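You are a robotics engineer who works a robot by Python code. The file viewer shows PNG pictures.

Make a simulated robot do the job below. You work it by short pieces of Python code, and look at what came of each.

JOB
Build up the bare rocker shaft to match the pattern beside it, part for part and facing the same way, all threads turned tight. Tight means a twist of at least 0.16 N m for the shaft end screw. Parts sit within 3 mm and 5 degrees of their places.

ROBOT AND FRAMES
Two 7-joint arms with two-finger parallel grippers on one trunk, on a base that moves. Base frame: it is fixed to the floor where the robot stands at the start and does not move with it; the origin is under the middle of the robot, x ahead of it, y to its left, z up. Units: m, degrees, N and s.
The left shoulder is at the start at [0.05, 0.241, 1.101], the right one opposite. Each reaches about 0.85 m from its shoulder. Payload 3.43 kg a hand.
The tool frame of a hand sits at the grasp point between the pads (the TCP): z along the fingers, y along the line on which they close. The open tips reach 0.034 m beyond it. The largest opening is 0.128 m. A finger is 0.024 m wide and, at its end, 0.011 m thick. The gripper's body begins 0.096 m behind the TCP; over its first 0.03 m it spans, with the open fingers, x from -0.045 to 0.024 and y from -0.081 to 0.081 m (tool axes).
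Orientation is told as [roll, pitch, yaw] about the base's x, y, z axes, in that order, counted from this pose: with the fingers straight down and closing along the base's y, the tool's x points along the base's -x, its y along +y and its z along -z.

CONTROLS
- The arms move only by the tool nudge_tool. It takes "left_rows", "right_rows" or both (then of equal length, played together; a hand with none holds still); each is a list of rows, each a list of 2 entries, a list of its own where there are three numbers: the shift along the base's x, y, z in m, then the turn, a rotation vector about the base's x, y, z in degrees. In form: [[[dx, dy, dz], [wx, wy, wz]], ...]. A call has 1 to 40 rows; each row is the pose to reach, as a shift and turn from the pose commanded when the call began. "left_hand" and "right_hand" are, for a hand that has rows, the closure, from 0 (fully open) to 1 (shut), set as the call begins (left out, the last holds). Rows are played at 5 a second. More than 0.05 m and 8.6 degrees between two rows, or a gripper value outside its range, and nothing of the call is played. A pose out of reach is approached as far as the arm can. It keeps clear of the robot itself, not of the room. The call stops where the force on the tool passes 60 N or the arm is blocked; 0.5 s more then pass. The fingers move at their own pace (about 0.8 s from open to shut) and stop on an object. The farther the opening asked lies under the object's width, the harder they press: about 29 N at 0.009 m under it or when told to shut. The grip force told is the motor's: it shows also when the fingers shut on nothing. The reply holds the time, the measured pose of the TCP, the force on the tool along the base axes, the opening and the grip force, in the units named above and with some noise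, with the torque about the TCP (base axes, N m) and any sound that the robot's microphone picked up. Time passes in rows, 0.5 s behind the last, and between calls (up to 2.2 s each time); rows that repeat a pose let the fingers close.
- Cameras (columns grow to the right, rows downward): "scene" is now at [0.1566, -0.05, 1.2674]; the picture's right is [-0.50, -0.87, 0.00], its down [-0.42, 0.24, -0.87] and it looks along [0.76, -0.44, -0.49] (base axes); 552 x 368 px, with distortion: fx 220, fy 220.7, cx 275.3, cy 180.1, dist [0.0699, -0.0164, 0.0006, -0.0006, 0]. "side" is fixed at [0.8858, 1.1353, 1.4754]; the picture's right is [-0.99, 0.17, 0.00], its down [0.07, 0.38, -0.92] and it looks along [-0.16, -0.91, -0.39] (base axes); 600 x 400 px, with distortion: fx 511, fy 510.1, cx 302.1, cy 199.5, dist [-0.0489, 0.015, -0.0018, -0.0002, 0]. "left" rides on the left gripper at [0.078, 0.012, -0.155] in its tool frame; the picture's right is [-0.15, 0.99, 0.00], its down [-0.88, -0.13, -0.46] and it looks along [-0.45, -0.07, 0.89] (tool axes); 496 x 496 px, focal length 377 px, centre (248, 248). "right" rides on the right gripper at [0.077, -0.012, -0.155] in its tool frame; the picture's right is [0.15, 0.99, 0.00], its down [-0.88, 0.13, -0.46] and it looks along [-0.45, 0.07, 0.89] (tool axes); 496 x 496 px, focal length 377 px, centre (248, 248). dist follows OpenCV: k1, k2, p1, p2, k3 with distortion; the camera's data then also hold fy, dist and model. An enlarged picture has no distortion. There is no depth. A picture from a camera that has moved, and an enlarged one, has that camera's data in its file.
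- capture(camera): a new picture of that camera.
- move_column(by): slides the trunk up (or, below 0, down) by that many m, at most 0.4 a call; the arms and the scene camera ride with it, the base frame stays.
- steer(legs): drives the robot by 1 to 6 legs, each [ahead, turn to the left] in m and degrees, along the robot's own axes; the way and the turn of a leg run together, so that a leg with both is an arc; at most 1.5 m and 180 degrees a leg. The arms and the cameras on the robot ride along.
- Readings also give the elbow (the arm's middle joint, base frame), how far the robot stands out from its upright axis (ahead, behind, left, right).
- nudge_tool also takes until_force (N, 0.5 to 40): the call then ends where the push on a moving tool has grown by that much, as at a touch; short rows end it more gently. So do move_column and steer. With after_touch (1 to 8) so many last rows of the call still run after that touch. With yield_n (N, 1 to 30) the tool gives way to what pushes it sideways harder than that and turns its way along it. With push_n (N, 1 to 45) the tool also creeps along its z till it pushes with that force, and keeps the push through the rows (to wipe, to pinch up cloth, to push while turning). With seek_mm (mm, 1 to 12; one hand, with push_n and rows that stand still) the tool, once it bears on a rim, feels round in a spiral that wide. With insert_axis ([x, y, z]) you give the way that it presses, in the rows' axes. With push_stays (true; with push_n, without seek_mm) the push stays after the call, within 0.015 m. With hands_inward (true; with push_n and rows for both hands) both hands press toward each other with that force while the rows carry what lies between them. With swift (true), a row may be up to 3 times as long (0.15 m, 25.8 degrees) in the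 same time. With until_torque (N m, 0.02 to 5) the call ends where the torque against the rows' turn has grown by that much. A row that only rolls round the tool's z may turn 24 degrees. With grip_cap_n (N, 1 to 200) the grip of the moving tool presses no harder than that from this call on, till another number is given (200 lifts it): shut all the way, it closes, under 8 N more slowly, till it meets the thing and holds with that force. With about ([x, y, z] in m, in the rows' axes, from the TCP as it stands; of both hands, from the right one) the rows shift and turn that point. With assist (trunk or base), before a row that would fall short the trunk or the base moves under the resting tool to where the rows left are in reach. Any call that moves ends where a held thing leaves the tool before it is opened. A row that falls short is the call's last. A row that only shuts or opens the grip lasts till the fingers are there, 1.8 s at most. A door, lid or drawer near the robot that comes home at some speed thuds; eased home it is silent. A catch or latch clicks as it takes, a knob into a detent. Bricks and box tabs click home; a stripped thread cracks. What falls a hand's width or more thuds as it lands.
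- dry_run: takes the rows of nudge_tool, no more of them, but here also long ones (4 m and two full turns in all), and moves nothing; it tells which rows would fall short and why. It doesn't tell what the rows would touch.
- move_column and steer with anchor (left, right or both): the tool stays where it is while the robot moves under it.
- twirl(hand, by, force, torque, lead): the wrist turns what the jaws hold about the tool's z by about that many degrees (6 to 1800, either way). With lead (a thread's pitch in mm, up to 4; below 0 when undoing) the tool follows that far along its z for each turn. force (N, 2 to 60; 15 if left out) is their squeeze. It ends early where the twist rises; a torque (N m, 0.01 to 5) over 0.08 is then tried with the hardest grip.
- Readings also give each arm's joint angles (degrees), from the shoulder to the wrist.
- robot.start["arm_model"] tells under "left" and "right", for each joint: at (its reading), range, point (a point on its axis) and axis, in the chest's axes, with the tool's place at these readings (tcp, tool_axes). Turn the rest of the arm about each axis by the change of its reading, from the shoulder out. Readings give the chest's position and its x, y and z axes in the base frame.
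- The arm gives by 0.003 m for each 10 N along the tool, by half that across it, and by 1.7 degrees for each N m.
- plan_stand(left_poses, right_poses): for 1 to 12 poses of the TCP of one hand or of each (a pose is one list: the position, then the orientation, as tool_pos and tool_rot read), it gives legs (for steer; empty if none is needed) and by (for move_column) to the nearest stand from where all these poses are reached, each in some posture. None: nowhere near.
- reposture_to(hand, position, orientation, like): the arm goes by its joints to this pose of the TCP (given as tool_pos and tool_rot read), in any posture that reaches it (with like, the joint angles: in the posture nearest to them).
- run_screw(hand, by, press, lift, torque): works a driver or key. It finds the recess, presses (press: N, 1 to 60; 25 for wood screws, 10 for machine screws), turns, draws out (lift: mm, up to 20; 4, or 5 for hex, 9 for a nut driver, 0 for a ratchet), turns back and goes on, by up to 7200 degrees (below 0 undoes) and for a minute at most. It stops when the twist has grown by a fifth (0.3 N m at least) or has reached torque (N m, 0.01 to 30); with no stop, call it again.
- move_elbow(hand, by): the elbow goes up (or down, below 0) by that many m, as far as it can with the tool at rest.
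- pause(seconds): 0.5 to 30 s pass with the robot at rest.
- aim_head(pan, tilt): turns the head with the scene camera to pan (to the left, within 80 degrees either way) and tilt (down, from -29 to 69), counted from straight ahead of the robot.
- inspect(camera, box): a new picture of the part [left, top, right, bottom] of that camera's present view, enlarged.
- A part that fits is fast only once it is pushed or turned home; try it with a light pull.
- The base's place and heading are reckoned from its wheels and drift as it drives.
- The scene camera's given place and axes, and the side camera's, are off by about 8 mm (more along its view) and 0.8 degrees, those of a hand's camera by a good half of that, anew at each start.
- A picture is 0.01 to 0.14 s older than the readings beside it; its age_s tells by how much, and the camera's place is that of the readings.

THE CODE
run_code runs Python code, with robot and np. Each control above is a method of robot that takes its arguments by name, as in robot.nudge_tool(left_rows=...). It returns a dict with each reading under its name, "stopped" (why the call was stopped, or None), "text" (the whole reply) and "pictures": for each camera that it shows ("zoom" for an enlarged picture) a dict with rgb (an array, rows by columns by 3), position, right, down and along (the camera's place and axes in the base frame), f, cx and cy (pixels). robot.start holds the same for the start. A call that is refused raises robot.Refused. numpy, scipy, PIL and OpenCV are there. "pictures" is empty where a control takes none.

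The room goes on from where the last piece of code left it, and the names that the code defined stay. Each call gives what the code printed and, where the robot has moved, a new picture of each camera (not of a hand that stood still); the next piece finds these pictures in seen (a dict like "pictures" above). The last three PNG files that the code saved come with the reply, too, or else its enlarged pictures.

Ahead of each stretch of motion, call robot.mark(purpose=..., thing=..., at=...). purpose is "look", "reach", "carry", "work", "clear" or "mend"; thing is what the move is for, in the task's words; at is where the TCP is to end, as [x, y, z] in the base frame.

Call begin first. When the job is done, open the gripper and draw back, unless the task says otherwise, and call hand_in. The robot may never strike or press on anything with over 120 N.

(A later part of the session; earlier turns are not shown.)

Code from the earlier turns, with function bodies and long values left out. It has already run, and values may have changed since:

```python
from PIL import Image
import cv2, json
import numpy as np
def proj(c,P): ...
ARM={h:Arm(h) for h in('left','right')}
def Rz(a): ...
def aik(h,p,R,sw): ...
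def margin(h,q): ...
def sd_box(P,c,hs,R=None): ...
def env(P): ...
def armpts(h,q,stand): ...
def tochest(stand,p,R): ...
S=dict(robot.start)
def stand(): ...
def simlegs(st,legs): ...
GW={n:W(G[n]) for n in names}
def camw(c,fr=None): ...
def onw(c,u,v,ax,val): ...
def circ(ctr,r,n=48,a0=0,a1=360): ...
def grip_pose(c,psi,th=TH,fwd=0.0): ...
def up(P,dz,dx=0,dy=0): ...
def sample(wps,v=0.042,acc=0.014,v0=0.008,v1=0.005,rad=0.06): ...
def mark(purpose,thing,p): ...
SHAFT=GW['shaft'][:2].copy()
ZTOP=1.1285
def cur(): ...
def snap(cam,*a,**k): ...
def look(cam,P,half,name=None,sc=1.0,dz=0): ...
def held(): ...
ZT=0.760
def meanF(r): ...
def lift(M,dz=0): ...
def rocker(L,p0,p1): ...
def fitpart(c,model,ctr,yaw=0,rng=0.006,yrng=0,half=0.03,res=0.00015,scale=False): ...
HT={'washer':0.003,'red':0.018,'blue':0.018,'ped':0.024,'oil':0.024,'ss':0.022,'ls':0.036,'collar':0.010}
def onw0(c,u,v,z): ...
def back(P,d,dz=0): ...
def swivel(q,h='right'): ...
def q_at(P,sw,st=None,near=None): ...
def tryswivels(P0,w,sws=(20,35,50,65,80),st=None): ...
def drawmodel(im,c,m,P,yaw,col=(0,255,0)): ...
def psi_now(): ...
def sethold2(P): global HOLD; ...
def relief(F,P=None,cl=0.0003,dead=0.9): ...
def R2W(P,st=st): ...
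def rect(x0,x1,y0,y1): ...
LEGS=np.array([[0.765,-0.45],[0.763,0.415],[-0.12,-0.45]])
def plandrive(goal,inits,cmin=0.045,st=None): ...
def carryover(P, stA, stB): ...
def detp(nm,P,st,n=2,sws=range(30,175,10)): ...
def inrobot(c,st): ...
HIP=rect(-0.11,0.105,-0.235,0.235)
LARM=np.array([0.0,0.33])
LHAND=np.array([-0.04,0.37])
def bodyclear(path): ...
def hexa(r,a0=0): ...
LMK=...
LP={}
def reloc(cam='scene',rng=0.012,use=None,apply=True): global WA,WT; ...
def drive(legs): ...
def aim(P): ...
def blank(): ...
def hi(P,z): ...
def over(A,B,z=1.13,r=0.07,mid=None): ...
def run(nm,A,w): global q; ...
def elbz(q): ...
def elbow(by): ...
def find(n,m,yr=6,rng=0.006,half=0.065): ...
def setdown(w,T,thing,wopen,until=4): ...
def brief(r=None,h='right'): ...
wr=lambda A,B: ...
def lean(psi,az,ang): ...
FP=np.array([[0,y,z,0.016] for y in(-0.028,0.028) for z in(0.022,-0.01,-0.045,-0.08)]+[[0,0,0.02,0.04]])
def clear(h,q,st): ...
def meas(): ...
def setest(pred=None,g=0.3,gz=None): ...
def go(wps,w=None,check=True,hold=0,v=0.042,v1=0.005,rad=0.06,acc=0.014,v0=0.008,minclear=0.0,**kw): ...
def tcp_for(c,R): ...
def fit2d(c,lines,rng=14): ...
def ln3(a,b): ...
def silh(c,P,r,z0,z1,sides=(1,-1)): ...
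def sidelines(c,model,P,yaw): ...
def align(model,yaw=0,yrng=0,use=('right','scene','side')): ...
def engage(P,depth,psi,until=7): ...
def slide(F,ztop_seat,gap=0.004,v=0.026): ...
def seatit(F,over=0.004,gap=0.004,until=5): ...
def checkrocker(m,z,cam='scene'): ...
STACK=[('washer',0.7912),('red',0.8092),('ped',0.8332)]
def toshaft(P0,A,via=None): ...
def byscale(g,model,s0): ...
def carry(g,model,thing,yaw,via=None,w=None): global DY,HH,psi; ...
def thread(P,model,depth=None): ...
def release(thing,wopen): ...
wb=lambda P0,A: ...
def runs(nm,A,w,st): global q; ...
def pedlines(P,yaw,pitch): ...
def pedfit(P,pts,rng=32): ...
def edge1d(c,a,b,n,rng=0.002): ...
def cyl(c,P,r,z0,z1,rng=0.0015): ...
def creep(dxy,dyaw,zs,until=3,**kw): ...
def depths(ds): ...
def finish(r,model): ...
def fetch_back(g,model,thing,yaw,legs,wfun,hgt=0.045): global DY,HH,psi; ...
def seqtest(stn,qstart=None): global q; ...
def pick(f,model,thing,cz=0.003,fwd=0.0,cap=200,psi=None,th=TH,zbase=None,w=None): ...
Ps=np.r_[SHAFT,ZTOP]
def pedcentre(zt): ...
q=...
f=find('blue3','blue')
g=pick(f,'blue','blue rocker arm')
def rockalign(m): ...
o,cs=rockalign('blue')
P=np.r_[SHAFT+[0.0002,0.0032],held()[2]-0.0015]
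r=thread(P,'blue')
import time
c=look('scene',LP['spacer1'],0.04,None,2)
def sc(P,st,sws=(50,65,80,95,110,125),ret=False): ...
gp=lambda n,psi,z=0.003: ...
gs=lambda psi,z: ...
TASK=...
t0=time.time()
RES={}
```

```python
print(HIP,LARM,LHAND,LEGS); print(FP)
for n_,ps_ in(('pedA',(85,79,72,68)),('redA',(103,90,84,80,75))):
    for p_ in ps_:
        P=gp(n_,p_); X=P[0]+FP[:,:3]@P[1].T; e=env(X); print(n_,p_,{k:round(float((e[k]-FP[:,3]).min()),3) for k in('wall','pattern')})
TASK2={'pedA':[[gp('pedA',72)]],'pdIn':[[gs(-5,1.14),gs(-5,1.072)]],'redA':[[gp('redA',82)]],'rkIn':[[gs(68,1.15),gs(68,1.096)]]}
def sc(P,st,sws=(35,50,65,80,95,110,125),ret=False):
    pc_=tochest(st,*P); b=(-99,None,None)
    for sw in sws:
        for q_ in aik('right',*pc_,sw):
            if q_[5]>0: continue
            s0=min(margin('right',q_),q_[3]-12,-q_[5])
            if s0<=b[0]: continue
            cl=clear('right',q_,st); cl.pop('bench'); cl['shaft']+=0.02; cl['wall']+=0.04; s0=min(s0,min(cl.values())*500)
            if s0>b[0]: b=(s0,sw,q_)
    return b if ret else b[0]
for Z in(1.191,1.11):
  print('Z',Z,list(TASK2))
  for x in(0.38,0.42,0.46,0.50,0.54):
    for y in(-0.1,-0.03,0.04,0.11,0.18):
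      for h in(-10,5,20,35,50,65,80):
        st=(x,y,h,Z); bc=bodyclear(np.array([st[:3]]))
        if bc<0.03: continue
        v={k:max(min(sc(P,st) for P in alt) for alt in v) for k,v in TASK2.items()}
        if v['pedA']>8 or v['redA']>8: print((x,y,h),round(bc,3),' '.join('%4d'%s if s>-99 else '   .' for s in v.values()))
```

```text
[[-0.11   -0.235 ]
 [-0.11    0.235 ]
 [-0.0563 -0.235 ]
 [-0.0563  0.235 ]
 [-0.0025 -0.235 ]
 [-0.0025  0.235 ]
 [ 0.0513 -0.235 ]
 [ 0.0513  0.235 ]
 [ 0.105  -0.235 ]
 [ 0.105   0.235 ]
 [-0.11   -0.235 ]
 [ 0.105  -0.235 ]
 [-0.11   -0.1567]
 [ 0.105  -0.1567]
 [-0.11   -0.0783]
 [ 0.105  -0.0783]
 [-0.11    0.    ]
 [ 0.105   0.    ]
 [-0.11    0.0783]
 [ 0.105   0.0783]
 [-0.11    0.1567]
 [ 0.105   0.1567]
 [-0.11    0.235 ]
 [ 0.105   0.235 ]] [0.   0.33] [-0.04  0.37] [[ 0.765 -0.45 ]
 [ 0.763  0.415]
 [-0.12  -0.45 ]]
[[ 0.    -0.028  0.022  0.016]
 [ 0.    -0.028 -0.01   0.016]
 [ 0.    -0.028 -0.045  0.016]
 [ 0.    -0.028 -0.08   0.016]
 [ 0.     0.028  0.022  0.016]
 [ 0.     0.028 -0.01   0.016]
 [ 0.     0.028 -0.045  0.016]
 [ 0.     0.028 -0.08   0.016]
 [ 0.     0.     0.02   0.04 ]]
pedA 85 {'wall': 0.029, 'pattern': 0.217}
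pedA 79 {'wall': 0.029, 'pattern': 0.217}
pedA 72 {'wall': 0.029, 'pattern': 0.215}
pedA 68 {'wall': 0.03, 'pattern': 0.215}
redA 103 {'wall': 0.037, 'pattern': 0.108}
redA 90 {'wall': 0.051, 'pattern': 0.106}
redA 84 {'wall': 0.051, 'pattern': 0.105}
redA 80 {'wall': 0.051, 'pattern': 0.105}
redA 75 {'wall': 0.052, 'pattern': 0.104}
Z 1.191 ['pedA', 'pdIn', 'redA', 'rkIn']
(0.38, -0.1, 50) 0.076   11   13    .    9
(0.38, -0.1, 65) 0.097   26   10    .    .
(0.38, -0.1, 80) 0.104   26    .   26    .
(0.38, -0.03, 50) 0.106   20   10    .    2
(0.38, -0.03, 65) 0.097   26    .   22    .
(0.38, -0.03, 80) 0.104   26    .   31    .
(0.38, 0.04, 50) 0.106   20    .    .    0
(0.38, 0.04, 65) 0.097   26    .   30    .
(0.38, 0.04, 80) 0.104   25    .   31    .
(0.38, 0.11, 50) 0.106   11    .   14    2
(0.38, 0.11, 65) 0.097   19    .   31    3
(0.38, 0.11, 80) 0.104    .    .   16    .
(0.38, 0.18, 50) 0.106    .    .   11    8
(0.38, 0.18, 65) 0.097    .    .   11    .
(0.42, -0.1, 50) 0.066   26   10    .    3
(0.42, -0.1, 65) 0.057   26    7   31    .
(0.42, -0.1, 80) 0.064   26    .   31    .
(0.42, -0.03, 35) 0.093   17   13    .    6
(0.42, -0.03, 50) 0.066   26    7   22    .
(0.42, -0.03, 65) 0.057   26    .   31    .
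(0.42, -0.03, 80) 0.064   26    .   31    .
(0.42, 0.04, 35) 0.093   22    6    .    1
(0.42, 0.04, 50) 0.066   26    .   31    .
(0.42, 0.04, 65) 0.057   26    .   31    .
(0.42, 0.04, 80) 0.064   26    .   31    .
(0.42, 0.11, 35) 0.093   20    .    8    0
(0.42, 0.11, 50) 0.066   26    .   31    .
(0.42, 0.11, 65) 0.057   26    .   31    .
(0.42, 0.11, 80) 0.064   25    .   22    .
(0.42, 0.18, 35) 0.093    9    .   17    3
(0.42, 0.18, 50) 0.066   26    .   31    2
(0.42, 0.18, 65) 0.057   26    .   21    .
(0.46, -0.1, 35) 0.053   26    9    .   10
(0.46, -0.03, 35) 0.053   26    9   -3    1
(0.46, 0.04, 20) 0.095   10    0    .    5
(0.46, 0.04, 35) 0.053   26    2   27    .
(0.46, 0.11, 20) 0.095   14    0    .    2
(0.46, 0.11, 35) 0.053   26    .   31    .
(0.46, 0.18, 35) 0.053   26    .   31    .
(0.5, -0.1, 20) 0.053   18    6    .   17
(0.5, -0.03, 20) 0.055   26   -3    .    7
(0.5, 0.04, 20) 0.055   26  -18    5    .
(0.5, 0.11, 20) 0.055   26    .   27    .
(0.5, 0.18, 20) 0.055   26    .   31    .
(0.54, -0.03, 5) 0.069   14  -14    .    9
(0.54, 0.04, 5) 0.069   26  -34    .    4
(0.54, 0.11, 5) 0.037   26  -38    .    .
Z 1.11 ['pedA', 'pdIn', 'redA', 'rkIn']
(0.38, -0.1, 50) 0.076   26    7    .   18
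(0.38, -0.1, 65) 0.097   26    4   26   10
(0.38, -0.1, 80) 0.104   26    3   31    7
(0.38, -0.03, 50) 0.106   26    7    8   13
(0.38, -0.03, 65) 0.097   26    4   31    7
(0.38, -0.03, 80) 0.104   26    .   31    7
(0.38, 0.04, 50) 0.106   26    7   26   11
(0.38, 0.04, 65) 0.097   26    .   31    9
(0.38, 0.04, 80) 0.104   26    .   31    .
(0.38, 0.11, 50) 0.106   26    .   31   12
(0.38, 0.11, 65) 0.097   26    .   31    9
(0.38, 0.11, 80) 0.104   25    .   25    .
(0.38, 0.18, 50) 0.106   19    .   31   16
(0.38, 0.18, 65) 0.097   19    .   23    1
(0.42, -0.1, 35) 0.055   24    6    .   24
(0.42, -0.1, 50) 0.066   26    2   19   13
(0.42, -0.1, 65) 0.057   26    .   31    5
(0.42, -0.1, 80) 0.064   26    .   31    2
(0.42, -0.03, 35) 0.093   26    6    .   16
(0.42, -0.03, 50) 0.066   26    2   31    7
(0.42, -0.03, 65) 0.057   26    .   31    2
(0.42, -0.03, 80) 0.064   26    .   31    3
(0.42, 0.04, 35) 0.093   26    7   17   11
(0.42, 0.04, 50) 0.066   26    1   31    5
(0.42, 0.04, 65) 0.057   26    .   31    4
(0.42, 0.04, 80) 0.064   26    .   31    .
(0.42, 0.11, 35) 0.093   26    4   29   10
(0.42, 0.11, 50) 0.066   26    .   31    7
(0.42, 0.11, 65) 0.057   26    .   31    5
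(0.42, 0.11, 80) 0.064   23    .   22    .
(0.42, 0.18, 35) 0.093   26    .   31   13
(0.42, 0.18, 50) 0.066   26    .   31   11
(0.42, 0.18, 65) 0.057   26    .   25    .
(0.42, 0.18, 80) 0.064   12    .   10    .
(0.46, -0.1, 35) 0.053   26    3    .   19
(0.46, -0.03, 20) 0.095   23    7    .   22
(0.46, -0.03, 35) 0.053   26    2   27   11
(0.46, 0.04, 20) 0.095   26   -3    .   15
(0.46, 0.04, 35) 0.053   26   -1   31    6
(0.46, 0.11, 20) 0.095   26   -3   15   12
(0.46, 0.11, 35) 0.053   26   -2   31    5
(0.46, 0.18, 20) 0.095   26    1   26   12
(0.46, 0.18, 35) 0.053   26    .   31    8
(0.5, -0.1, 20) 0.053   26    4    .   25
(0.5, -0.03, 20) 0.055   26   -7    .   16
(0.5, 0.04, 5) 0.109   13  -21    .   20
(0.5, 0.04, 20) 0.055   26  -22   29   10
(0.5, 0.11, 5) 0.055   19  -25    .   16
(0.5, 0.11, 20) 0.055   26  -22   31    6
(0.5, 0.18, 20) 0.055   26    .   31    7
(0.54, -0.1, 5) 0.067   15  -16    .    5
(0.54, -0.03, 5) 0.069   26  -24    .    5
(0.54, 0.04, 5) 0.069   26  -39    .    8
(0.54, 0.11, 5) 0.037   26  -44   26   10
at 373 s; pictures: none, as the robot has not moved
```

```python
def stackclear(Qs,sts):
    m=9
    for i,q_ in enumerate(Qs):
        st=sts[i] if isinstance(sts,list) else sts
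        P,r_,Pc=armpts('right',q_,st); p,R=ARM['right'].fk(q_); F=(p+FP[:8,:3]@R.T)@Rz(st[2]).T+[st[0],st[1],st[3]]
        X=np.vstack([P,F]); rr=np.r_[r_,FP[:8,3]]; zt=STACK[-1][1]
        m=min(m,(sd_box(X,(SHAFT[0]+0.008,SHAFT[1]-0.010,(zt+ZT)/2),(0.034,0.044,(zt-ZT)/2))-rr).min(),(sd_box(X,(*SHAFT,0.945),(0.009,0.009,0.185))-rr).min())
    return round(float(m),3)
def turnsim(q_,st0,legs):
    p=simlegs(st0,legs); sts=[(x,y,h,st0[3]) for x,y,h in p]; w={}
    for s in sts:
        for k,v in clear('right',q_,s).items(): w[k]=min(w.get(k,9),v)
    print('  drive body',round(bodyclear(p),3),'stack',stackclear([q_]*len(sts),sts),{k:round(float(v),3) for k,v in w.items() if v<0.1},'end',np.round(sts[-1],3)); return sts[-1]
def R2(nm,A,w,st):
    Qs=runs(nm,A,w,st); print('     sw',round(swivel(q)),'stack',stackclear(Qs[1:-1] or Qs,st),'elbow z',round(elbz(q)+st[3],3)); return w[-1][:2]
B=cur(); st0=stand()
for hd,ps_,pin in((46,50,60),(46,60,60),(42,60,60),(50,50,70)):
    print('=====',hd,ps_,pin)
    q=np.array(S['right_joint angles'],float); stn=(st0[0],st0[1],hd,st0[3])
    Gp=gp('spacer1',ps_); Gn=up(Gp,0.055)
    Tn=grip_pose((0.80,0.27,1.18),70); T=carryover(Tn,stn,st0); print(T[0])
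    R2('lift',B,[back(B,0.05,0.03)+(0.03,),hi(back(B,0.05),T[0][2])+(0.04,),T],st0)
    turnsim(q,st0,[[0,hd-st0[2]]])
    R2('down',Tn,[hi(Gn,1.0)+(0.08,),Gn,Gp],stn)
    A=gs(pin,1.15); R2('up',Gp,[up(Gp,0.2)+(0.08,),up(A,0.035,-0.02,0.1)+(0.05,),up(A,0.016)+(0.012,),A],stn)
    R2('in',A,[gs(pin,1.033)],stn)
```

```text
===== 46 50 60
[0.9097 0.0285 1.2138]
lift sim n 14 err 0.0 qend [ 132.   29. -109.   94.  101.  -60.   42.] margin 38 {'shaft': 0.055}
     sw 115 stack 0.007 elbow z 1.374
  drive body 0.047 stack 0.056 {'pattern': 0.092} end [ 0.354 -0.104 46.     1.191]
down sim n 14 err 0.0 qend [  83.   -1. -132.   47.   67.  -32.   76.] margin 15 {'bench': 0.086, 'shaft': 0.014, 'pattern': 0.045, 'self': 0.051}
     sw 127 stack 0.014 elbow z 1.141
up sim n 18 err 0.0 qend [ 148.   63. -120.  124.   95.  -67.   46.] margin 15 {'shaft': 0.014, 'pattern': 0.045, 'self': 0.054}
     sw 100 stack 0.014 elbow z 1.32
in sim n 6 err 0.0 qend [ 137.   66. -129.  133.   73.  -57.   58.] margin 11 {'shaft': 0.048}
     sw 103 stack -0.0 elbow z 1.283
===== 46 60 60
[0.9097 0.0285 1.2138]
lift sim n 14 err 0.0 qend [ 132.   29. -109.   94.  101.  -60.   42.] margin 38 {'shaft': 0.055}
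     sw 115 stack 0.007 elbow z 1.374
  drive body 0.047 stack 0.056 {'pattern': 0.092} end [ 0.354 -0.104 46.     1.191]
down sim n 14 err 0.0 qend [  83.    4. -129.   50.   69.  -26.   62.] margin 18 {'bench': 0.086, 'shaft': -0.007, 'pattern': 0.03, 'self': 0.06}
     sw 124 stack -0.009 elbow z 1.14
up sim n 18 err 0.0 qend [ 148.   63. -119.  124.   95.  -68.   46.] margin 18 {'shaft': -0.007, 'pattern': 0.03, 'self': 0.062}
     sw 99 stack -0.007 elbow z 1.318
in sim n 6 err 0.0 qend [ 136.   67. -128.  133.   73.  -57.   58.] margin 11 {'shaft': 0.048}
     sw 103 stack -0.0 elbow z 1.281
===== 42 60 60
[0.8991 0.067  1.2138]
lift sim n 13 err 0.0 qend [ 131.   24. -108.   90.  103.  -58.   39.] margin 39 {'shaft': 0.056, 'self': 0.088}
     sw 117 stack 0.008 elbow z 1.376
  drive body 0.047 stack 0.056 {'pattern': 0.092, 'self': 0.088} end [ 0.354 -0.104 42.     1.191]
down sim n 14 err 0.0 qend [  80.   -3. -128.   40.   79.  -25.   50.] margin 19 {'bench': 0.086, 'shaft': 0.003, 'pattern': 0.03, 'self': 0.045}
     sw 123 stack -0.004 elbow z 1.126
up sim n 18 err 0.0 qend [ 145.   57. -118.  121.   97.  -63.   45.] margin 19 {'shaft': 0.004, 'pattern': 0.03, 'self': 0.048}
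     sw 104 stack 0.004 elbow z 1.337
in sim n 6 err 0.0 qend [ 134.   59. -128.  130.   74.  -52.   59.] margin 14 {'shaft': 0.048}
     sw 108 stack -0.0 elbow z 1.302
===== 50 50 70
[ 0.9176 -0.0105  1.2138]
lift sim n 14 err 0.0 qend [ 134.   35. -109.   98.   99.  -62.   44.] margin 36 {'shaft': 0.056}
     sw 112 stack 0.009 elbow z 1.369
  drive body 0.047 stack 0.056 {'pattern': 0.092} end [ 0.354 -0.104 50.     1.191]
down sim n 14 err 0.0 qend [  85.    6. -131.   55.   59.  -34.   84.] margin 16 {'bench': 0.086, 'shaft': 0.004, 'pattern': 0.045, 'self': 0.065}
     sw 126 stack 0.004 elbow z 1.15
up sim n 18 err 0.0 qend [ 148.   73. -117.  124.   99.  -71.   32.] margin 16 {'shaft': 0.004, 'pattern': 0.045, 'self': 0.067}
     sw 88 stack 0.004 elbow z 1.277
in sim n 6 err 0.0 qend [ 137.   80. -127.  134.   79.  -58.   38.] margin 10 {'shaft': 0.049}
     sw 93 stack 0.001 elbow z 1.234
at 373 s; pictures: none, as the robot has not moved
```

```python
def chainA(stn,ps_=40,pin=50,sw0=100,db=0):
    global q
    print('=====',stn,'body',round(bodyclear(np.array([stn[:3]])),3))
    Gp=gp('spacer1',ps_); Gn=up(Gp,0.055); Tn=hi(Gn,1.10); q=q_at(Tn,sw0,stn,[110,20,-100,90,80,-60,50])
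    R2('down',Tn,[Gn,Gp],stn)
    A=gs(pin,1.15); R2('up',Gp,[up(Gp,0.2)+(0.08,),up(A,0.035,-0.02,0.1)+(0.05,),up(A,0.016)+(0.012,),A],stn)
    B_=R2('in',A,[gs(pin,1.033)],stn)
    Gp=gp('blue1',15+db); Gn=up(Gp,0.055)
    R2('to blue',B_,[back(B_,0.07,0.03)+(0.04,),grip_pose((0.76,0.15,1.06),40)+(0.08,),hi(Gn,0.95)+(0.08,),Gn,Gp],stn)
    A=gs(90+db,1.15); R2('up',Gp,[up(Gp,0.2)+(0.1,),up(A,0.035,-0.02,0.12)+(0.06,),up(A,0.016)+(0.012,),A],stn)
    R2('in',A,[gs(90+db,1.055)],stn)
for stn in[(0.33,0.2,38,1.191),(0.33,0.25,33,1.191),(0.31,0.2,42,1.191),(0.33,0.15,44,1.191)]: chainA(stn)
```

```text
===== (0.33, 0.2, 38, 1.191) body 0.177
down sim n 11 err 0.0 qend [  80.   44. -119.  106.   22.  -52.   96.] margin 23 {'bench': 0.086, 'shaft': -0.022, 'pattern': 0.056}
     sw 108 stack -0.022 elbow z 1.14
up sim n 18 err 0.0 qend [ 145.  107.  -91.  128.  102. -100.   15.] margin 10 {'shaft': -0.022, 'pattern': 0.052}
     sw 46 stack -0.017 elbow z 1.134
in sim n 6 err 0.0 qend [ 138.  125. -104.  139.   89.  -87.    5.] margin 5 {'shaft': 0.048}
     sw 55 stack -0.001 elbow z 1.066
to blue sim n 21 err 0.0534 qend [  69.    2. -102.   69.   34.  -79.  106.] margin 0 {'bench': 0.098, 'shaft': -0.01, 'self': 0.047}
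     sw 88 stack -0.01 elbow z 1.078
up sim n 21 err 0.0 qend [101. 104. -65. 106. 127. -95. -37.] margin 16 {'shaft': 0.015, 'pattern': 0.091, 'self': 0.049}
     sw 64 stack 0.015 elbow z 1.189
in sim n 5 err 0.0 qend [ 97. 112. -80. 114. 125. -80. -48.] margin 22 {'shaft': 0.067}
     sw 78 stack 0.003 elbow z 1.182
===== (0.33, 0.25, 33, 1.191) body 0.188
down sim n 11 err 0.0 qend [  80.   46. -119.  108.   20.  -50.   93.] margin 21 {'bench': 0.086, 'shaft': -0.006, 'pattern': 0.056}
     sw 108 stack -0.006 elbow z 1.141
up sim n 18 err 0.0 qend [ 145.  107.  -93.  124.  104. -100.    6.] margin 10 {'shaft': -0.006, 'pattern': 0.052}
     sw 47 stack -0.002 elbow z 1.133
in sim n 6 err 0.0 qend [ 139.  124. -106.  133.   92.  -87.   -4.] margin 11 {'shaft': 0.048}
     sw 55 stack -0.001 elbow z 1.068
to blue sim n 21 err 0.049 qend [  68.    5. -102.   78.   31.  -81.  106.] margin 0 {'bench': 0.098, 'shaft': -0.01, 'self': 0.051}
     sw 87 stack -0.01 elbow z 1.073
up sim n 21 err 0.0 qend [ 98. 100. -63. 100. 128. -98. -44.] margin 14 {'shaft': 0.012, 'pattern': 0.091, 'self': 0.054}
     sw 65 stack 0.012 elbow z 1.195
in sim n 5 err 0.0 qend [ 93. 109. -77. 107. 127. -82. -56.] margin 20 {'shaft': 0.067}
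     sw 80 stack 0.003 elbow z 1.191
===== (0.31, 0.2, 42, 1.191) body 0.189
down sim n 11 err 0.0 qend [  83.   49. -123.  106.   21.  -50.   99.] margin 23 {'bench': 0.086, 'shaft': -0.018, 'pattern': 0.056}
     sw 112 stack -0.018 elbow z 1.153
up sim n 18 err 0.0 qend [ 152.  110.  -93.  126.   99. -107.   12.] margin 7 {'shaft': -0.017, 'pattern': 0.052}
     sw 39 stack -0.009 elbow z 1.113
in sim n 6 err 0.0 qend [ 146.  130. -105.  136.   86.  -96.    1.] margin 8 {'shaft': 0.048}
     sw 45 stack -0.001 elbow z 1.033
to blue sim n 21 err 0.0495 qend [  71.    8. -103.   73.   35.  -79.  108.] margin 0 {'bench': 0.098, 'shaft': 0.001, 'self': 0.061}
     sw 91 stack 0.001 elbow z 1.085
up sim n 21 err 0.0 qend [108. 106. -69. 103. 124. -99. -38.] margin 14 {'shaft': 0.023, 'pattern': 0.091, 'self': 0.063}
     sw 59 stack 0.023 elbow z 1.176
in sim n 5 err 0.0 qend [105. 116. -84. 110. 122. -85. -49.] margin 18 {'shaft': 0.067}
     sw 73 stack 0.003 elbow z 1.162
===== (0.33, 0.15, 44, 1.191) body 0.165
down sim n 11 err 0.0 qend [  80.   43. -119.  104.   24.  -55.  100.] margin 26 {'bench': 0.086, 'shaft': -0.037, 'pattern': 0.056}
     sw 109 stack -0.037 elbow z 1.142
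up sim n 18 err 0.0 qend [ 146.  107.  -89.  133.  101. -103.   23.] margin 9 {'shaft': -0.036, 'pattern': 0.052}
     sw 45 stack -0.029 elbow z 1.133
in sim n 6 err 0.0 qend [ 139.  127. -103.  143.   86.  -90.   12.] margin 1 {'shaft': 0.048}
     sw 53 stack -0.001 elbow z 1.059
to blue sim n 21 err 0.0559 qend [  70.    0. -102.   61.   37.  -77.  106.] margin 0 {'bench': 0.098, 'shaft': -0.006, 'self': 0.045}
     sw 90 stack -0.006 elbow z 1.082
up sim n 21 err 0.0 qend [106. 107. -67. 111. 125. -94. -30.] margin 17 {'shaft': 0.019, 'pattern': 0.091, 'self': 0.047}
     sw 61 stack 0.019 elbow z 1.179
in sim n 5 err 0.0 qend [103. 116. -82. 119. 121. -79. -41.] margin 23 {'shaft': 0.067}
     sw 75 stack 0.003 elbow z 1.167
at 373 s; pictures: none, as the robot has not moved
```

```python
def evalpath(q0,A,w,st,skipend=0):
    ps=sample([A]+w); q_=np.array(q0,float); m=99; why=''
    for i,(p,R) in enumerate(ps):
        q_,e=ARM['right'].ik(*tochest(st,p,R),q_)
        if e>0.002: return -99,q_,'reach'
        cl=clear('right',q_,st); s={'margin':margin('right',q_),'J4':q_[3]-10,'J6':-q_[5],'self':cl['self']*600,'shaft':cl['shaft']*600,'pattern':cl['pattern']*600,'sign':cl['sign']*600,'wall':(cl['wall']+0.03)*600}
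        k=min(s,key=s.get)
        if s[k]<m: m=s[k]; why=k
    return m,q_,why
def evalchain(q0,A,segs,st):
    m=99; why=''; q_=q0
    for j,w in enumerate(segs):
        s,q_,y=evalpath(q_,A,w,st); A=w[-1][:2]
        if s<m: m=s; why='%s@%d'%(y,j)
        if m<0: break
    return m,q_,why
def spsegs(ps_,pin):
    Gp=gp('spacer1',ps_); Gn=up(Gp,0.055); A=gs(pin,1.15)
    return hi(Gn,1.05),[[Gn,Gp],[up(Gp,0.2)+(0.08,),up(A,0.035,-0.02,0.1)+(0.05,),up(A,0.016)+(0.012,),A],[gs(pin,1.033)]]
t0=time.time(); out=[]
for x in(0.24,0.28,0.32):
  for y in(0.05,0.15,0.25):
    for h in(10,20,30,40):
        st=(x,y,h,1.191); b=(-99,)
        for ps_,pin in((40,45),(55,55)):
            T0,segs=spsegs(ps_,pin)
            for sw in(80,100,120):
                q0=q_at(T0,sw,st,[110,20,-100,90,80,-60,50])
                if q0 is None: continue
                m,qe,why=evalchain(q0,T0,segs,st)
                if m>b[0]: b=(round(m),ps_,pin,sw,why)
        if b[0]>10: print(st,b)
print(time.time()-t0)
```

```text
(0.24, 0.05, 30, 1.191) (26, 40, 45, 100, 'margin@0')
(0.24, 0.05, 40, 1.191) (19, 40, 45, 80, 'margin@2')
(0.24, 0.15, 10, 1.191) (13, 40, 45, 80, 'margin@0')
(0.24, 0.15, 20, 1.191) (29, 40, 45, 80, 'shaft@2')
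(0.24, 0.15, 30, 1.191) (24, 40, 45, 80, 'margin@2')
(0.24, 0.15, 40, 1.191) (18, 40, 45, 80, 'margin@2')
(0.24, 0.25, 10, 1.191) (29, 40, 45, 80, 'shaft@2')
(0.24, 0.25, 20, 1.191) (29, 40, 45, 80, 'shaft@2')
(0.24, 0.25, 30, 1.191) (27, 40, 45, 100, 'margin@2')
(0.24, 0.25, 40, 1.191) (23, 55, 55, 80, 'pattern@0')
(0.28, 0.05, 20, 1.191) (15, 55, 55, 80, 'margin@0')
(0.28, 0.05, 30, 1.191) (19, 40, 45, 80, 'margin@2')
(0.28, 0.05, 40, 1.191) (11, 40, 45, 80, 'margin@2')
(0.28, 0.15, 10, 1.191) (22, 55, 55, 80, 'margin@0')
(0.28, 0.15, 20, 1.191) (23, 40, 45, 80, 'margin@2')
(0.28, 0.15, 30, 1.191) (15, 40, 45, 100, 'margin@2')
(0.28, 0.25, 10, 1.191) (29, 40, 45, 80, 'shaft@2')
(0.28, 0.25, 20, 1.191) (25, 40, 45, 80, 'margin@2')
(0.28, 0.25, 30, 1.191) (20, 55, 55, 80, 'shaft@1')
(0.28, 0.25, 40, 1.191) (16, 55, 55, 80, 'shaft@0')
(0.32, 0.05, 20, 1.191) (17, 55, 55, 100, 'shaft@0')
(0.32, 0.05, 30, 1.191) (11, 40, 45, 80, 'margin@2')
(0.32, 0.15, 10, 1.191) (23, 40, 45, 80, 'margin@0')
(0.32, 0.15, 20, 1.191) (14, 40, 45, 120, 'margin@2')
(0.32, 0.25, 10, 1.191) (23, 40, 45, 100, 'margin@2')
(0.32, 0.25, 20, 1.191) (16, 55, 55, 80, 'shaft@1')
(0.32, 0.25, 30, 1.191) (11, 40, 45, 80, 'margin@2')
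11.635326862335205
at 373 s; pictures: none, as the robot has not moved
```

```python
def blsegs():
    Gp=gp('blue1',15); Gn=up(Gp,0.055); A=gs(90,1.15)
    return hi(Gn,1.0),[[Gn,Gp],[up(Gp,0.2)+(0.1,),up(A,0.035,-0.02,0.12)+(0.06,),up(A,0.016)+(0.012,),A],[gs(90,1.055)]]
t0=time.time()
for x in(0.24,0.28,0.32):
  for y in(0.15,0.22,0.29,0.36):
    for h in(25,33,41,49,57):
        st=(x,y,h,1.191); b=(-99,); b2=(-99,)
        T0,segs=blsegs()
        for sw in(60,80,100,120):
            q0=q_at(T0,sw,st,[80,20,-100,70,40,-70,90])
            if q0 is None: continue
            m,qe,why=evalchain(q0,T0,segs,st)
            if m>b[0]: b=(round(m),sw,why)
        if b[0]>8:
            for ps_,pin in((40,45),(55,55)):
                T0,segs=spsegs(ps_,pin)
                for sw in(60,80,100):
                    q0=q_at(T0,sw,st,[110,20,-100,90,80,-60,50])
                    if q0 is None: continue
                    m,qe,why=evalchain(q0,T0,segs,st)
                    if m>b2[0]: b2=(round(m),ps_,pin,sw,why)
            print(st,'blue',b,'spacer',b2)
print(time.time()-t0)
```

```text
(0.24, 0.15, 41, 1.191) blue (19, 100, 'margin@1') spacer (19, 55, 55, 60, 'margin@1')
(0.24, 0.15, 49, 1.191) blue (17, 80, 'margin@1') spacer (18, 55, 55, 60, 'shaft@1')
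(0.24, 0.15, 57, 1.191) blue (9, 80, 'shaft@1') spacer (9, 40, 45, 80, 'margin@2')
(0.24, 0.22, 25, 1.191) blue (10, 80, 'self@0') spacer (29, 40, 45, 80, 'margin@2')
(0.24, 0.22, 33, 1.191) blue (18, 120, 'margin@0') spacer (24, 40, 45, 80, 'margin@2')
(0.24, 0.22, 41, 1.191) blue (15, 60, 'margin@0') spacer (23, 55, 55, 60, 'pattern@0')
(0.24, 0.22, 49, 1.191) blue (10, 60, 'margin@0') spacer (14, 55, 55, 80, 'margin@2')
(0.24, 0.29, 25, 1.191) blue (16, 120, 'margin@1') spacer (29, 40, 45, 100, 'shaft@2')
(0.24, 0.29, 33, 1.191) blue (9, 120, 'margin@1') spacer (25, 40, 45, 80, 'margin@1')
(0.24, 0.29, 41, 1.191) blue (10, 60, 'margin@0') spacer (21, 55, 55, 80, 'margin@2')
(0.24, 0.36, 25, 1.191) blue (9, 120, 'margin@1') spacer (27, 40, 45, 80, 'margin@1')
(0.28, 0.15, 41, 1.191) blue (19, 100, 'margin@0') spacer (10, 55, 55, 60, 'shaft@0')
(0.28, 0.15, 49, 1.191) blue (10, 100, 'margin@1') spacer (6, 40, 45, 80, 'margin@2')
(0.28, 0.22, 25, 1.191) blue (11, 80, 'self@0') spacer (20, 55, 55, 80, 'shaft@1')
(0.28, 0.22, 33, 1.191) blue (17, 100, 'margin@1') spacer (20, 55, 55, 60, 'shaft@0')
(0.28, 0.22, 41, 1.191) blue (10, 100, 'margin@1') spacer (15, 55, 55, 60, 'shaft@0')
(0.28, 0.29, 25, 1.191) blue (16, 120, 'margin@1') spacer (23, 40, 45, 100, 'margin@1')
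(0.28, 0.29, 33, 1.191) blue (9, 80, 'margin@1') spacer (22, 55, 55, 80, 'margin@1')
(0.32, 0.15, 41, 1.191) blue (18, 100, 'margin@0') spacer (-1, 40, 45, 60, 'shaft@0')
(0.32, 0.15, 49, 1.191) blue (10, 100, 'margin@1') spacer (-8, 55, 55, 60, 'shaft@0')
(0.32, 0.22, 25, 1.191) blue (10, 80, 'self@0') spacer (14, 55, 55, 60, 'shaft@0')
(0.32, 0.22, 33, 1.191) blue (17, 100, 'margin@1') spacer (8, 40, 45, 60, 'margin@2')
(0.32, 0.22, 41, 1.191) blue (9, 100, 'margin@1') spacer (3, 40, 45, 60, 'shaft@0')
(0.32, 0.29, 25, 1.191) blue (15, 120, 'margin@1') spacer (20, 55, 55, 60, 'margin@1')
23.687397718429565
at 373 s; pictures: none, as the robot has not moved
```

```python
c=snap('right'); print('stool feet',[onw(c,u,v,2,0.0).round(2) for u,v in((390,182),(442,188),(412,170))])
GOAL=np.array([0.24,0.19,36.])
for ini in([[0,120],[0.35,-100]],[[-0.3,-100],[0.05,116]],[[0,90],[0.32,0],[0,-75]],[[-0.25,20],[0.3,30]],[[-0.3,0],[0.2,60],[0.2,-44]],[[-0.15,70],[0.35,-54]]):
    L=plandrive(GOAL,[ini])
```

```text
stool feet [array([0.07, 1.44, 0.  ]), array([-0.2 ,  1.42,  0.  ]), array([0.02, 1.32, 0.  ])]
legs [[0.128, 170.8], [0.319, -154.8]] end [ 0.2398  0.19   36.0544] clear 0.048
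legs [[-0.362, -182.0], [-0.154, 197.9]] end [ 0.2399  0.19   35.9544] clear 0.02
legs [[-0.074, 78.8], [0.317, 16.5], [0.057, -79.4]] end [ 0.2398  0.1898 35.9544] clear 0.044
legs [[0.128, 170.8], [0.319, -154.8]] end [ 0.2398  0.19   36.0544] clear 0.048
legs [[-0.298, -61.3], [-0.08, 99.4], [0.347, -22.2]] end [ 0.2406  0.1901 35.9544] clear 0.039
legs [[0.128, 170.8], [0.319, -154.8]] end [ 0.2398  0.19   36.0544] clear 0.048
at 373 s; pictures: none, as the robot has not moved
```

```python
B=cur(); st0=stand(); legs=[[0.05,98],[0.28,0],[0,-82]]
e=simlegs(st0,legs)[-1]; stn=(e[0],e[1],e[2],st0[3]); print(stn)
Gp=gp('spacer1',42); Gn=up(Gp,0.055)
for zt,dx in((1.19,0),(1.19,-0.06)):
    q=np.array(S['right_joint angles'],float)
    Tn=up(hi(Gn,zt+0.034),0,dx*0.8,dx*0.6); T=carryover(Tn,stn,st0); print(T[0])
    R2('lift',B,[back(B,0.06,0.035)+(0.03,),up(back(B,0.12,0.11),0,0.03)+(0.05,),T],st0)
    turnsim(q,st0,legs)
    R2('down',Tn,[hi(Gn,1.0)+(0.08,),Gn,Gp],stn)
    A=gs(48,1.15); R2('up',Gp,[up(Gp,0.2)+(0.08,),up(A,0.035,-0.02,0.1)+(0.05,),up(A,0.016)+(0.012,),A],stn)
    B_=R2('in',A,[gs(48,1.033)],stn)
    Gp2=gp('blue1',15); Gn2=up(Gp2,0.055)
    R2('to blue',B_,[back(B_,0.07,0.03)+(0.04,),grip_pose((0.78,0.17,1.07),50)+(0.08,),grip_pose((0.82,0.45,0.98),40)+(0.08,),hi(Gn2,0.9)+(0.04,),Gn2,Gp2],stn)
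    A=gs(90,1.15); R2('up',Gp2,[up(Gp2,0.2)+(0.1,),up(A,0.035,-0.02,0.12)+(0.06,),up(A,0.016)+(0.012,),A],stn)
    R2('in',A,[gs(90,1.055)],stn)
```

```text
(np.float64(0.23855192267048136), np.float64(0.184136018213322), np.float64(36.05441390231542), np.float64(1.1907999999999999))
[ 1.0231 -0.1064  1.224 ]
lift sim n 15 err 0.0 qend [ 129.   41. -109.   85.   94.  -68.   38.] margin 38 {'shaft': 0.056}
     sw 104 stack 0.008 elbow z 1.342
  drive body 0.048 stack 0.135 {'pattern': 0.031} end [ 0.239  0.184 36.054  1.191]
down sim n 14 err 0.0 qend [  84.   38. -123.   85.   36.  -34.   83.] margin 23 {'bench': 0.086, 'shaft': 0.052, 'pattern': 0.056}
     sw 116 stack 0.045 elbow z 1.155
up sim n 18 err 0.0 qend [ 152.   95. -113.  113.   95.  -88.    8.] margin 17 {'shaft': 0.053, 'pattern': 0.052}
     sw 61 stack 0.032 elbow z 1.177
in sim n 6 err 0.0 qend [ 145.  108. -122.  121.   84.  -76.    5.] margin 19 {'shaft': 0.048}
     sw 66 stack -0.001 elbow z 1.117
to blue sim n 21 err 0.0 qend [  81.   -8. -128.   47.   62.  -55.  100.] margin 10 {'bench': 0.098, 'shaft': 0.062, 'self': 0.037}
     sw 122 stack 0.013 elbow z 1.132
up sim n 21 err 0.0 qend [ 137.   86. -107.   85.  122.  -94.  -46.] margin 16 {'pattern': 0.091, 'self': 0.04}
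     sw 69 stack 0.034 elbow z 1.215
in sim n 5 err 0.0 qend [ 130.   94. -114.   92.  120.  -83.  -53.] margin 23 {'shaft': 0.067}
     sw 76 stack 0.003 elbow z 1.183
[ 0.967  -0.1278  1.224 ]
lift sim n 15 err 0.0 qend [ 134.   48. -108.  100.   92.  -72.   46.] margin 36 {'shaft': 0.056}
     sw 101 stack 0.008 elbow z 1.338
  drive body 0.048 stack 0.094 {'pattern': 0.052} end [ 0.239  0.184 36.054  1.191]
down sim n 14 err 0.0 qend [  84.   38. -121.   85.   36.  -34.   82.] margin 25 {'bench': 0.086, 'shaft': 0.052, 'pattern': 0.056}
     sw 114 stack 0.044 elbow z 1.152
up sim n 18 err 0.0 qend [ 150.   95. -111.  113.   95.  -88.    8.] margin 20 {'shaft': 0.052, 'pattern': 0.052}
     sw 61 stack 0.032 elbow z 1.178
in sim n 6 err 0.0 qend [ 142.  108. -120.  121.   85.  -75.    5.] margin 21 {'shaft': 0.048}
     sw 67 stack -0.001 elbow z 1.122
to blue sim n 21 err 0.0 qend [  81.   -8. -127.   47.   61.  -56.  100.] margin 10 {'bench': 0.098, 'shaft': 0.062, 'self': 0.038}
     sw 120 stack 0.013 elbow z 1.13
up sim n 21 err 0.0 qend [ 135.   86. -105.   85.  122.  -94.  -46.] margin 16 {'pattern': 0.091, 'self': 0.04}
     sw 68 stack 0.034 elbow z 1.215
in sim n 5 err 0.0 qend [ 129.   94. -112.   92.  120.  -83.  -53.] margin 22 {'shaft': 0.067}
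     sw 76 stack 0.003 elbow z 1.184
at 373 s; pictures: none, as the robot has not moved
```

```python
B=release('blue rocker arm',0.0365)
Tn=up(hi(Gn,1.235),0,-0.048,-0.036); T=carryover(Tn,stn,st0)
go([back(B,0.06,0.035)+(0.03,),up(back(B,0.12,0.11),0,0.03)+(0.05,),T],v1=0.012,minclear=0.03)
checkrocker('blue',1.0292); checkrocker('red',0.9872)
mark('reach','short spacer',Gp[0])
drive([[0.05,100],[0.28,0],[0,-83.5]])
reloc(rng=0.02)
```

```text
t 374.5 F [ 0.4 -0.7  0.5] M [ 0.01 -0.02  0.  ] w 0.0361 0.0 q [ 104   35 -102   96  110  -46  -14] Z 1.1908
sim n 15 err 0.0 qend [ 134.   48. -107.   98.   94.  -73.   45.] margin 36 {'shaft': 0.055}
 t 377.9 F [-0.9  0.6 -0.5] M [-0.02 -0.02 -0.03] w 0.0361 0.0 q [ 134   48 -106   98   94  -73   44] Z 1.1913
  off mm [-0.1  0.3  1. ] deg [0.1 0.  0.1]
  stack blue 1.029 d [-0.6  0.2] yaw 91.4 0.74
  stack red 0.987 d [0.2 0.5] yaw 90.5 0.77
 t 387.3 F [ 1.   0.3 -0.2] M [-0.01  0.02  0.02] w 0.0361 0.1 q [ 133   48 -106   98   94  -73   44] Z 1.1913
 stand [ 0.244  0.186 37.354  1.191]
reloc turn 0.17 shift at shaft mm [-7.3 -0.2] {'shaft': 1.5, 'sFL': 0.3, 'sFR': 0.1, 'sBL': 0.5, 'sBR': 0.4, 'pFR': 0.2, 'gear': 0.4, 'spacer1': 0.1, 'collar': 0.2, 'w2': 0.5}
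 stand [ 0.236  0.184 37.526  1.191]
at 387 s; pictures: scene, right, left, side, 1225_zoom.png, 1227_zoom.png, 1229_zoom.png
```

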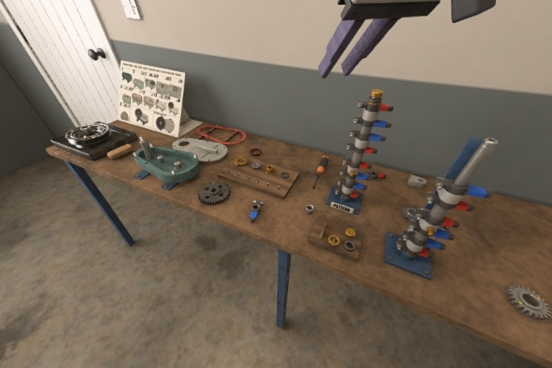

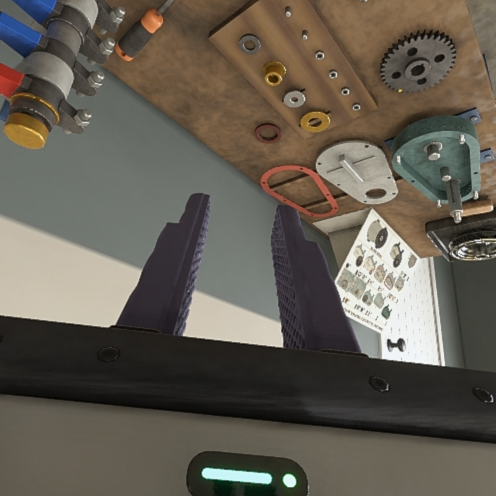

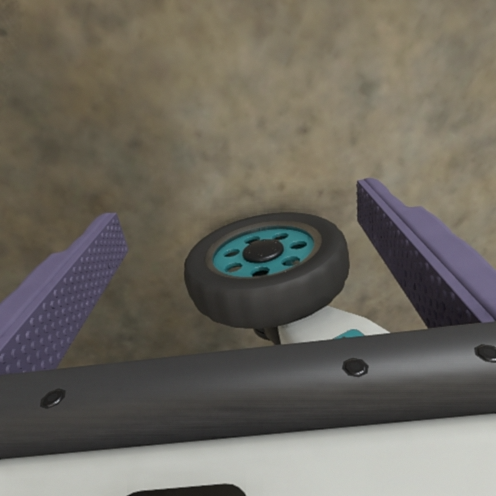

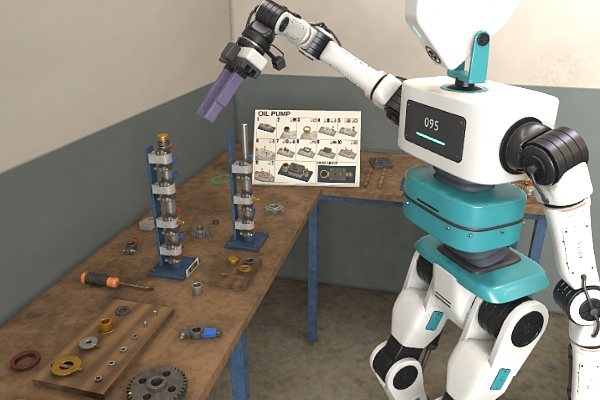

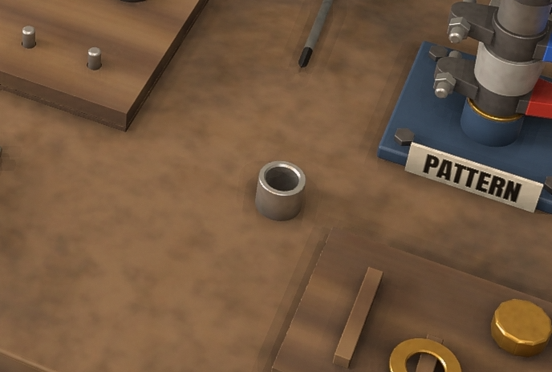

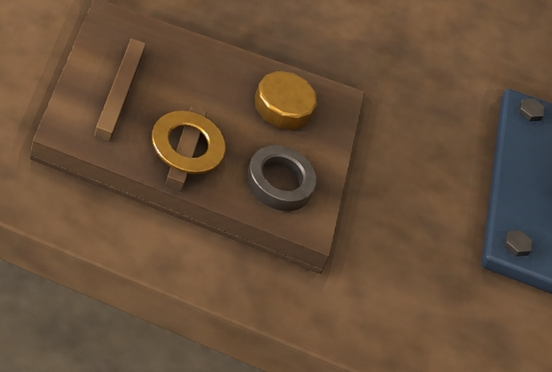

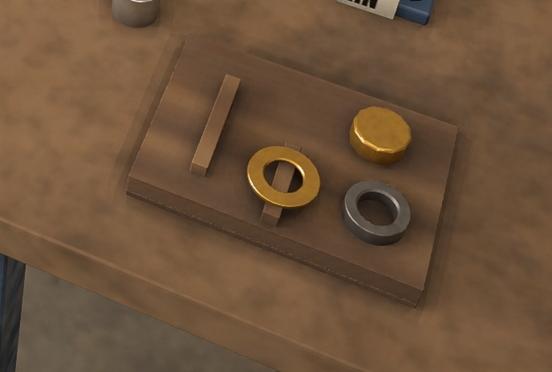

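```python
Gp=gp('spacer1',42); Gn=up(Gp,0.055)
go([hi(Gn,1.0)+(0.08,),Gn],minclear=0.03)
f=find('spacer1','spacer',yr=0)
print(stackclear([np.array(S['right_joint angles'],float)],stand()))
```

```text
sim n 13 err 0.0 qend [  91.   43. -121.   92.   43.  -38.   77.] margin 25 {'shaft': 0.051, 'pattern': 0.056}
 t 390.3 F [ 0.3 -0.2 -1. ] M [ 0.02 -0.01  0.03] w 0.0361 0.1 q [  91   44 -120   93   43  -39   76] Z 1.1908
  off mm [0.3 0.2 0.3] deg [ 0. -0. -0.]
spacer1 [0.8907 0.3765 0.7809] d [-0.6  1.8] yaw 0.0 score 0.76
0.05
at 390 s; pictures: scene, right, side, a.png
```

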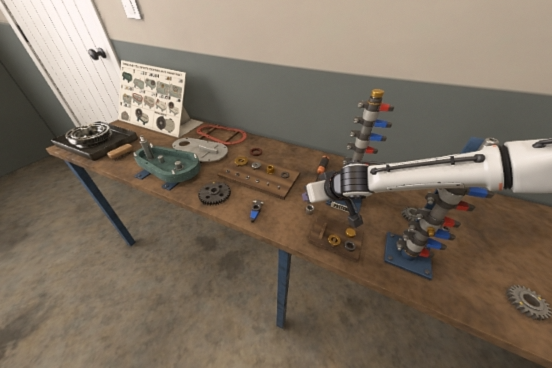

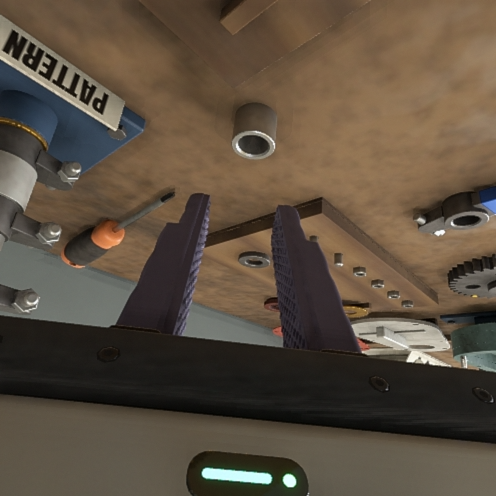

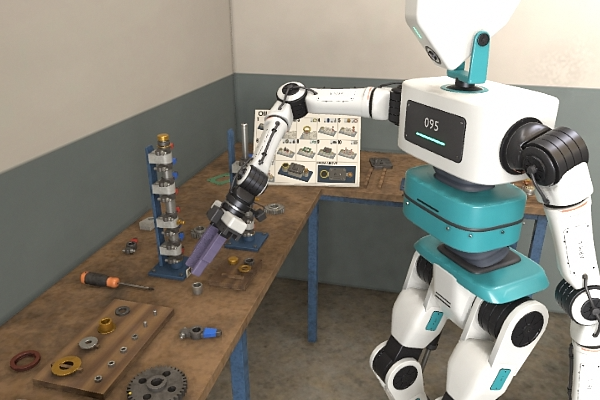

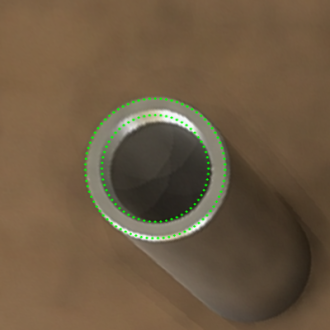

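```python
LMK.pop('spacer1'); HT['spacer']=0.022
g=pick(f,'spacer','short spacer',psi=42,cz=0.004)
assert g and 0.023<S['right_grip_width']<0.026
psi=48
carry(g,'spacer','short spacer',None,w=lambda P0,A:[up(P0,0.2)+(0.08,),up(A,0.035,-0.02,0.1)+(0.05,),up(A,0.016)+(0.012,),A])
o=align('spacer')
```

```text
sim n 4 err 0.0 qend [  83.   41. -119.   86.   35.  -35.   81.] margin 27 {'bench': 0.087, 'shaft': 0.052, 'pattern': 0.056}
 t 391.6 F [ 0.2 -0.1  0.4] M [ 0.02 -0.01 -0.01] w 0.0361 0.1 q [  83   41 -120   86   35  -35   81] Z 1.1909
  off mm [-0.4  0.3 -0.5] deg [-0.  0.  0.]
 t 392.5 F [ 0.5 -0.2  0.6] M [-0.03 -0.01  0.  ] w 0.0245 28.6 q [  83   41 -120   86   35  -35   81] Z 1.1909
held at [ 2.5 -0.1 17.7] yaw 0.0 psi 42.0 score 0.65
sim n 18 err 0.0 qend [ 147.   98. -106.  113.   95.  -90.    8.] margin 23 {'shaft': 0.051, 'pattern': 0.053}
 t 396.4 F [ 0.7  0.3 -0.4] M [ 0.04 -0.01 -0.02] w 0.0246 29.2 q [ 141   98 -100  113   95  -90    8] Z 1.1913
  off mm [0.  0.5 1.2] deg [ 0.1 -0.  -0. ]
  right part d [0.1 0.2] shaft d [-0.8 -0.6] yaw 0.0 sc 0.73 1.0
  scene part d [-4.1 -3.8] shaft d [ 1.3 -1. ] yaw 0.0 sc 0.19 0.85
 side px [ 12.5 -13.7] sc 0.48 0.67
 tri - model mm [-2.6 -3.6  1.6] res [0.0011, 0.0021, 0.0011] part-shaft [-2.6 -3.1]
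at 396 s; pictures: scene, right, side, a.png
```

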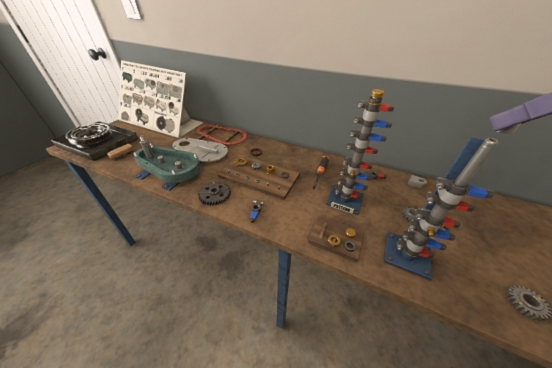

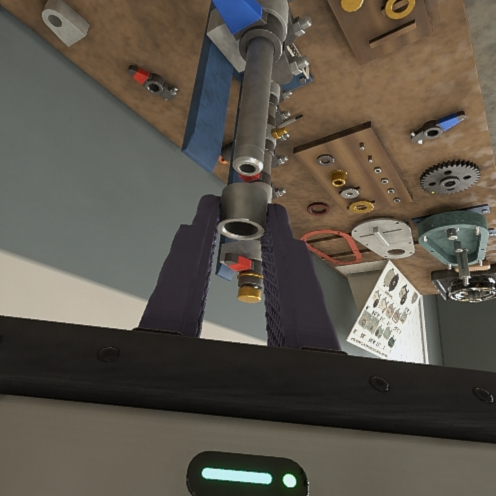

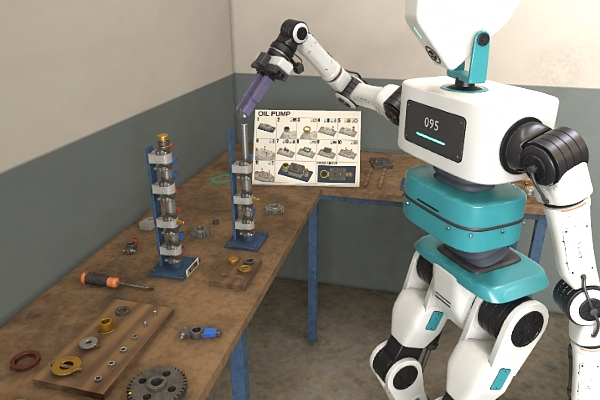

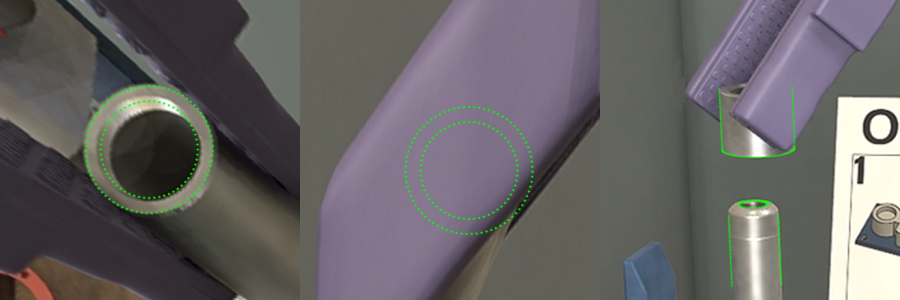

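```python
o=align('spacer',use=('right','side')); Pp=o['P']
c=look('right',Ps+[0,0,0.02],0.04,None,2); print('hand shaft',cyl(c,Ps,0.009,ZTOP-0.035,ZTOP-0.016,0.003))
c=look('scene',Ps+[0,0,0.01],0.03,None,2); print('scene shaft',cyl(c,Ps,0.009,ZTOP-0.035,ZTOP-0.016,0.003))
v=(Ps-camw(c)['position'])[:2]; v/=np.linalg.norm(v); nn=np.array([-v[1],v[0],0])
print('scene spacer',[edge1d(c,Pp+[0,0,-0.0215]+s*0.0125*nn,Pp+[0,0,-0.018]+s*0.0125*nn,nn,0.003) for s in(1,-1)],(Pp-Ps)@nn)
im=c['rgb'].copy()
for P_,r_ in((Pp-[0,0,0.022],0.0125),(Ps,0.005)):
    for u in proj(camw(c),circ(P_,r_,40)): cv2.circle(im,(int(u[0]*16),int(u[1]*16)),10,(0,255,0),-1,cv2.LINE_AA,4)
Image.fromarray(im).save('b.png')
```

```text
right part d [0.1 0.2] shaft d [-0.8 -0.6] yaw 0.0 sc 0.73 1.0
 side px [ 12.5 -13.7] sc 0.48 0.67
 tri - model mm [-2.2 -3.   2.6] res [0.0001, 0.0001] part-shaft [-2.2 -2.4]
hand shaft (np.float64(0.05), np.float64(18.2), array([-0.77,  0.64]))
scene shaft (np.float64(-0.5), np.float64(18.1), array([0.37, 0.93]))
scene spacer [(np.float64(0.000450000000000009), np.float64(1.046411176230501)), (np.float64(-0.0006499999999999939), np.float64(2.9340988621261785))] -0.0030771648582307255
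at 396 s; pictures: a.png, b.png
```

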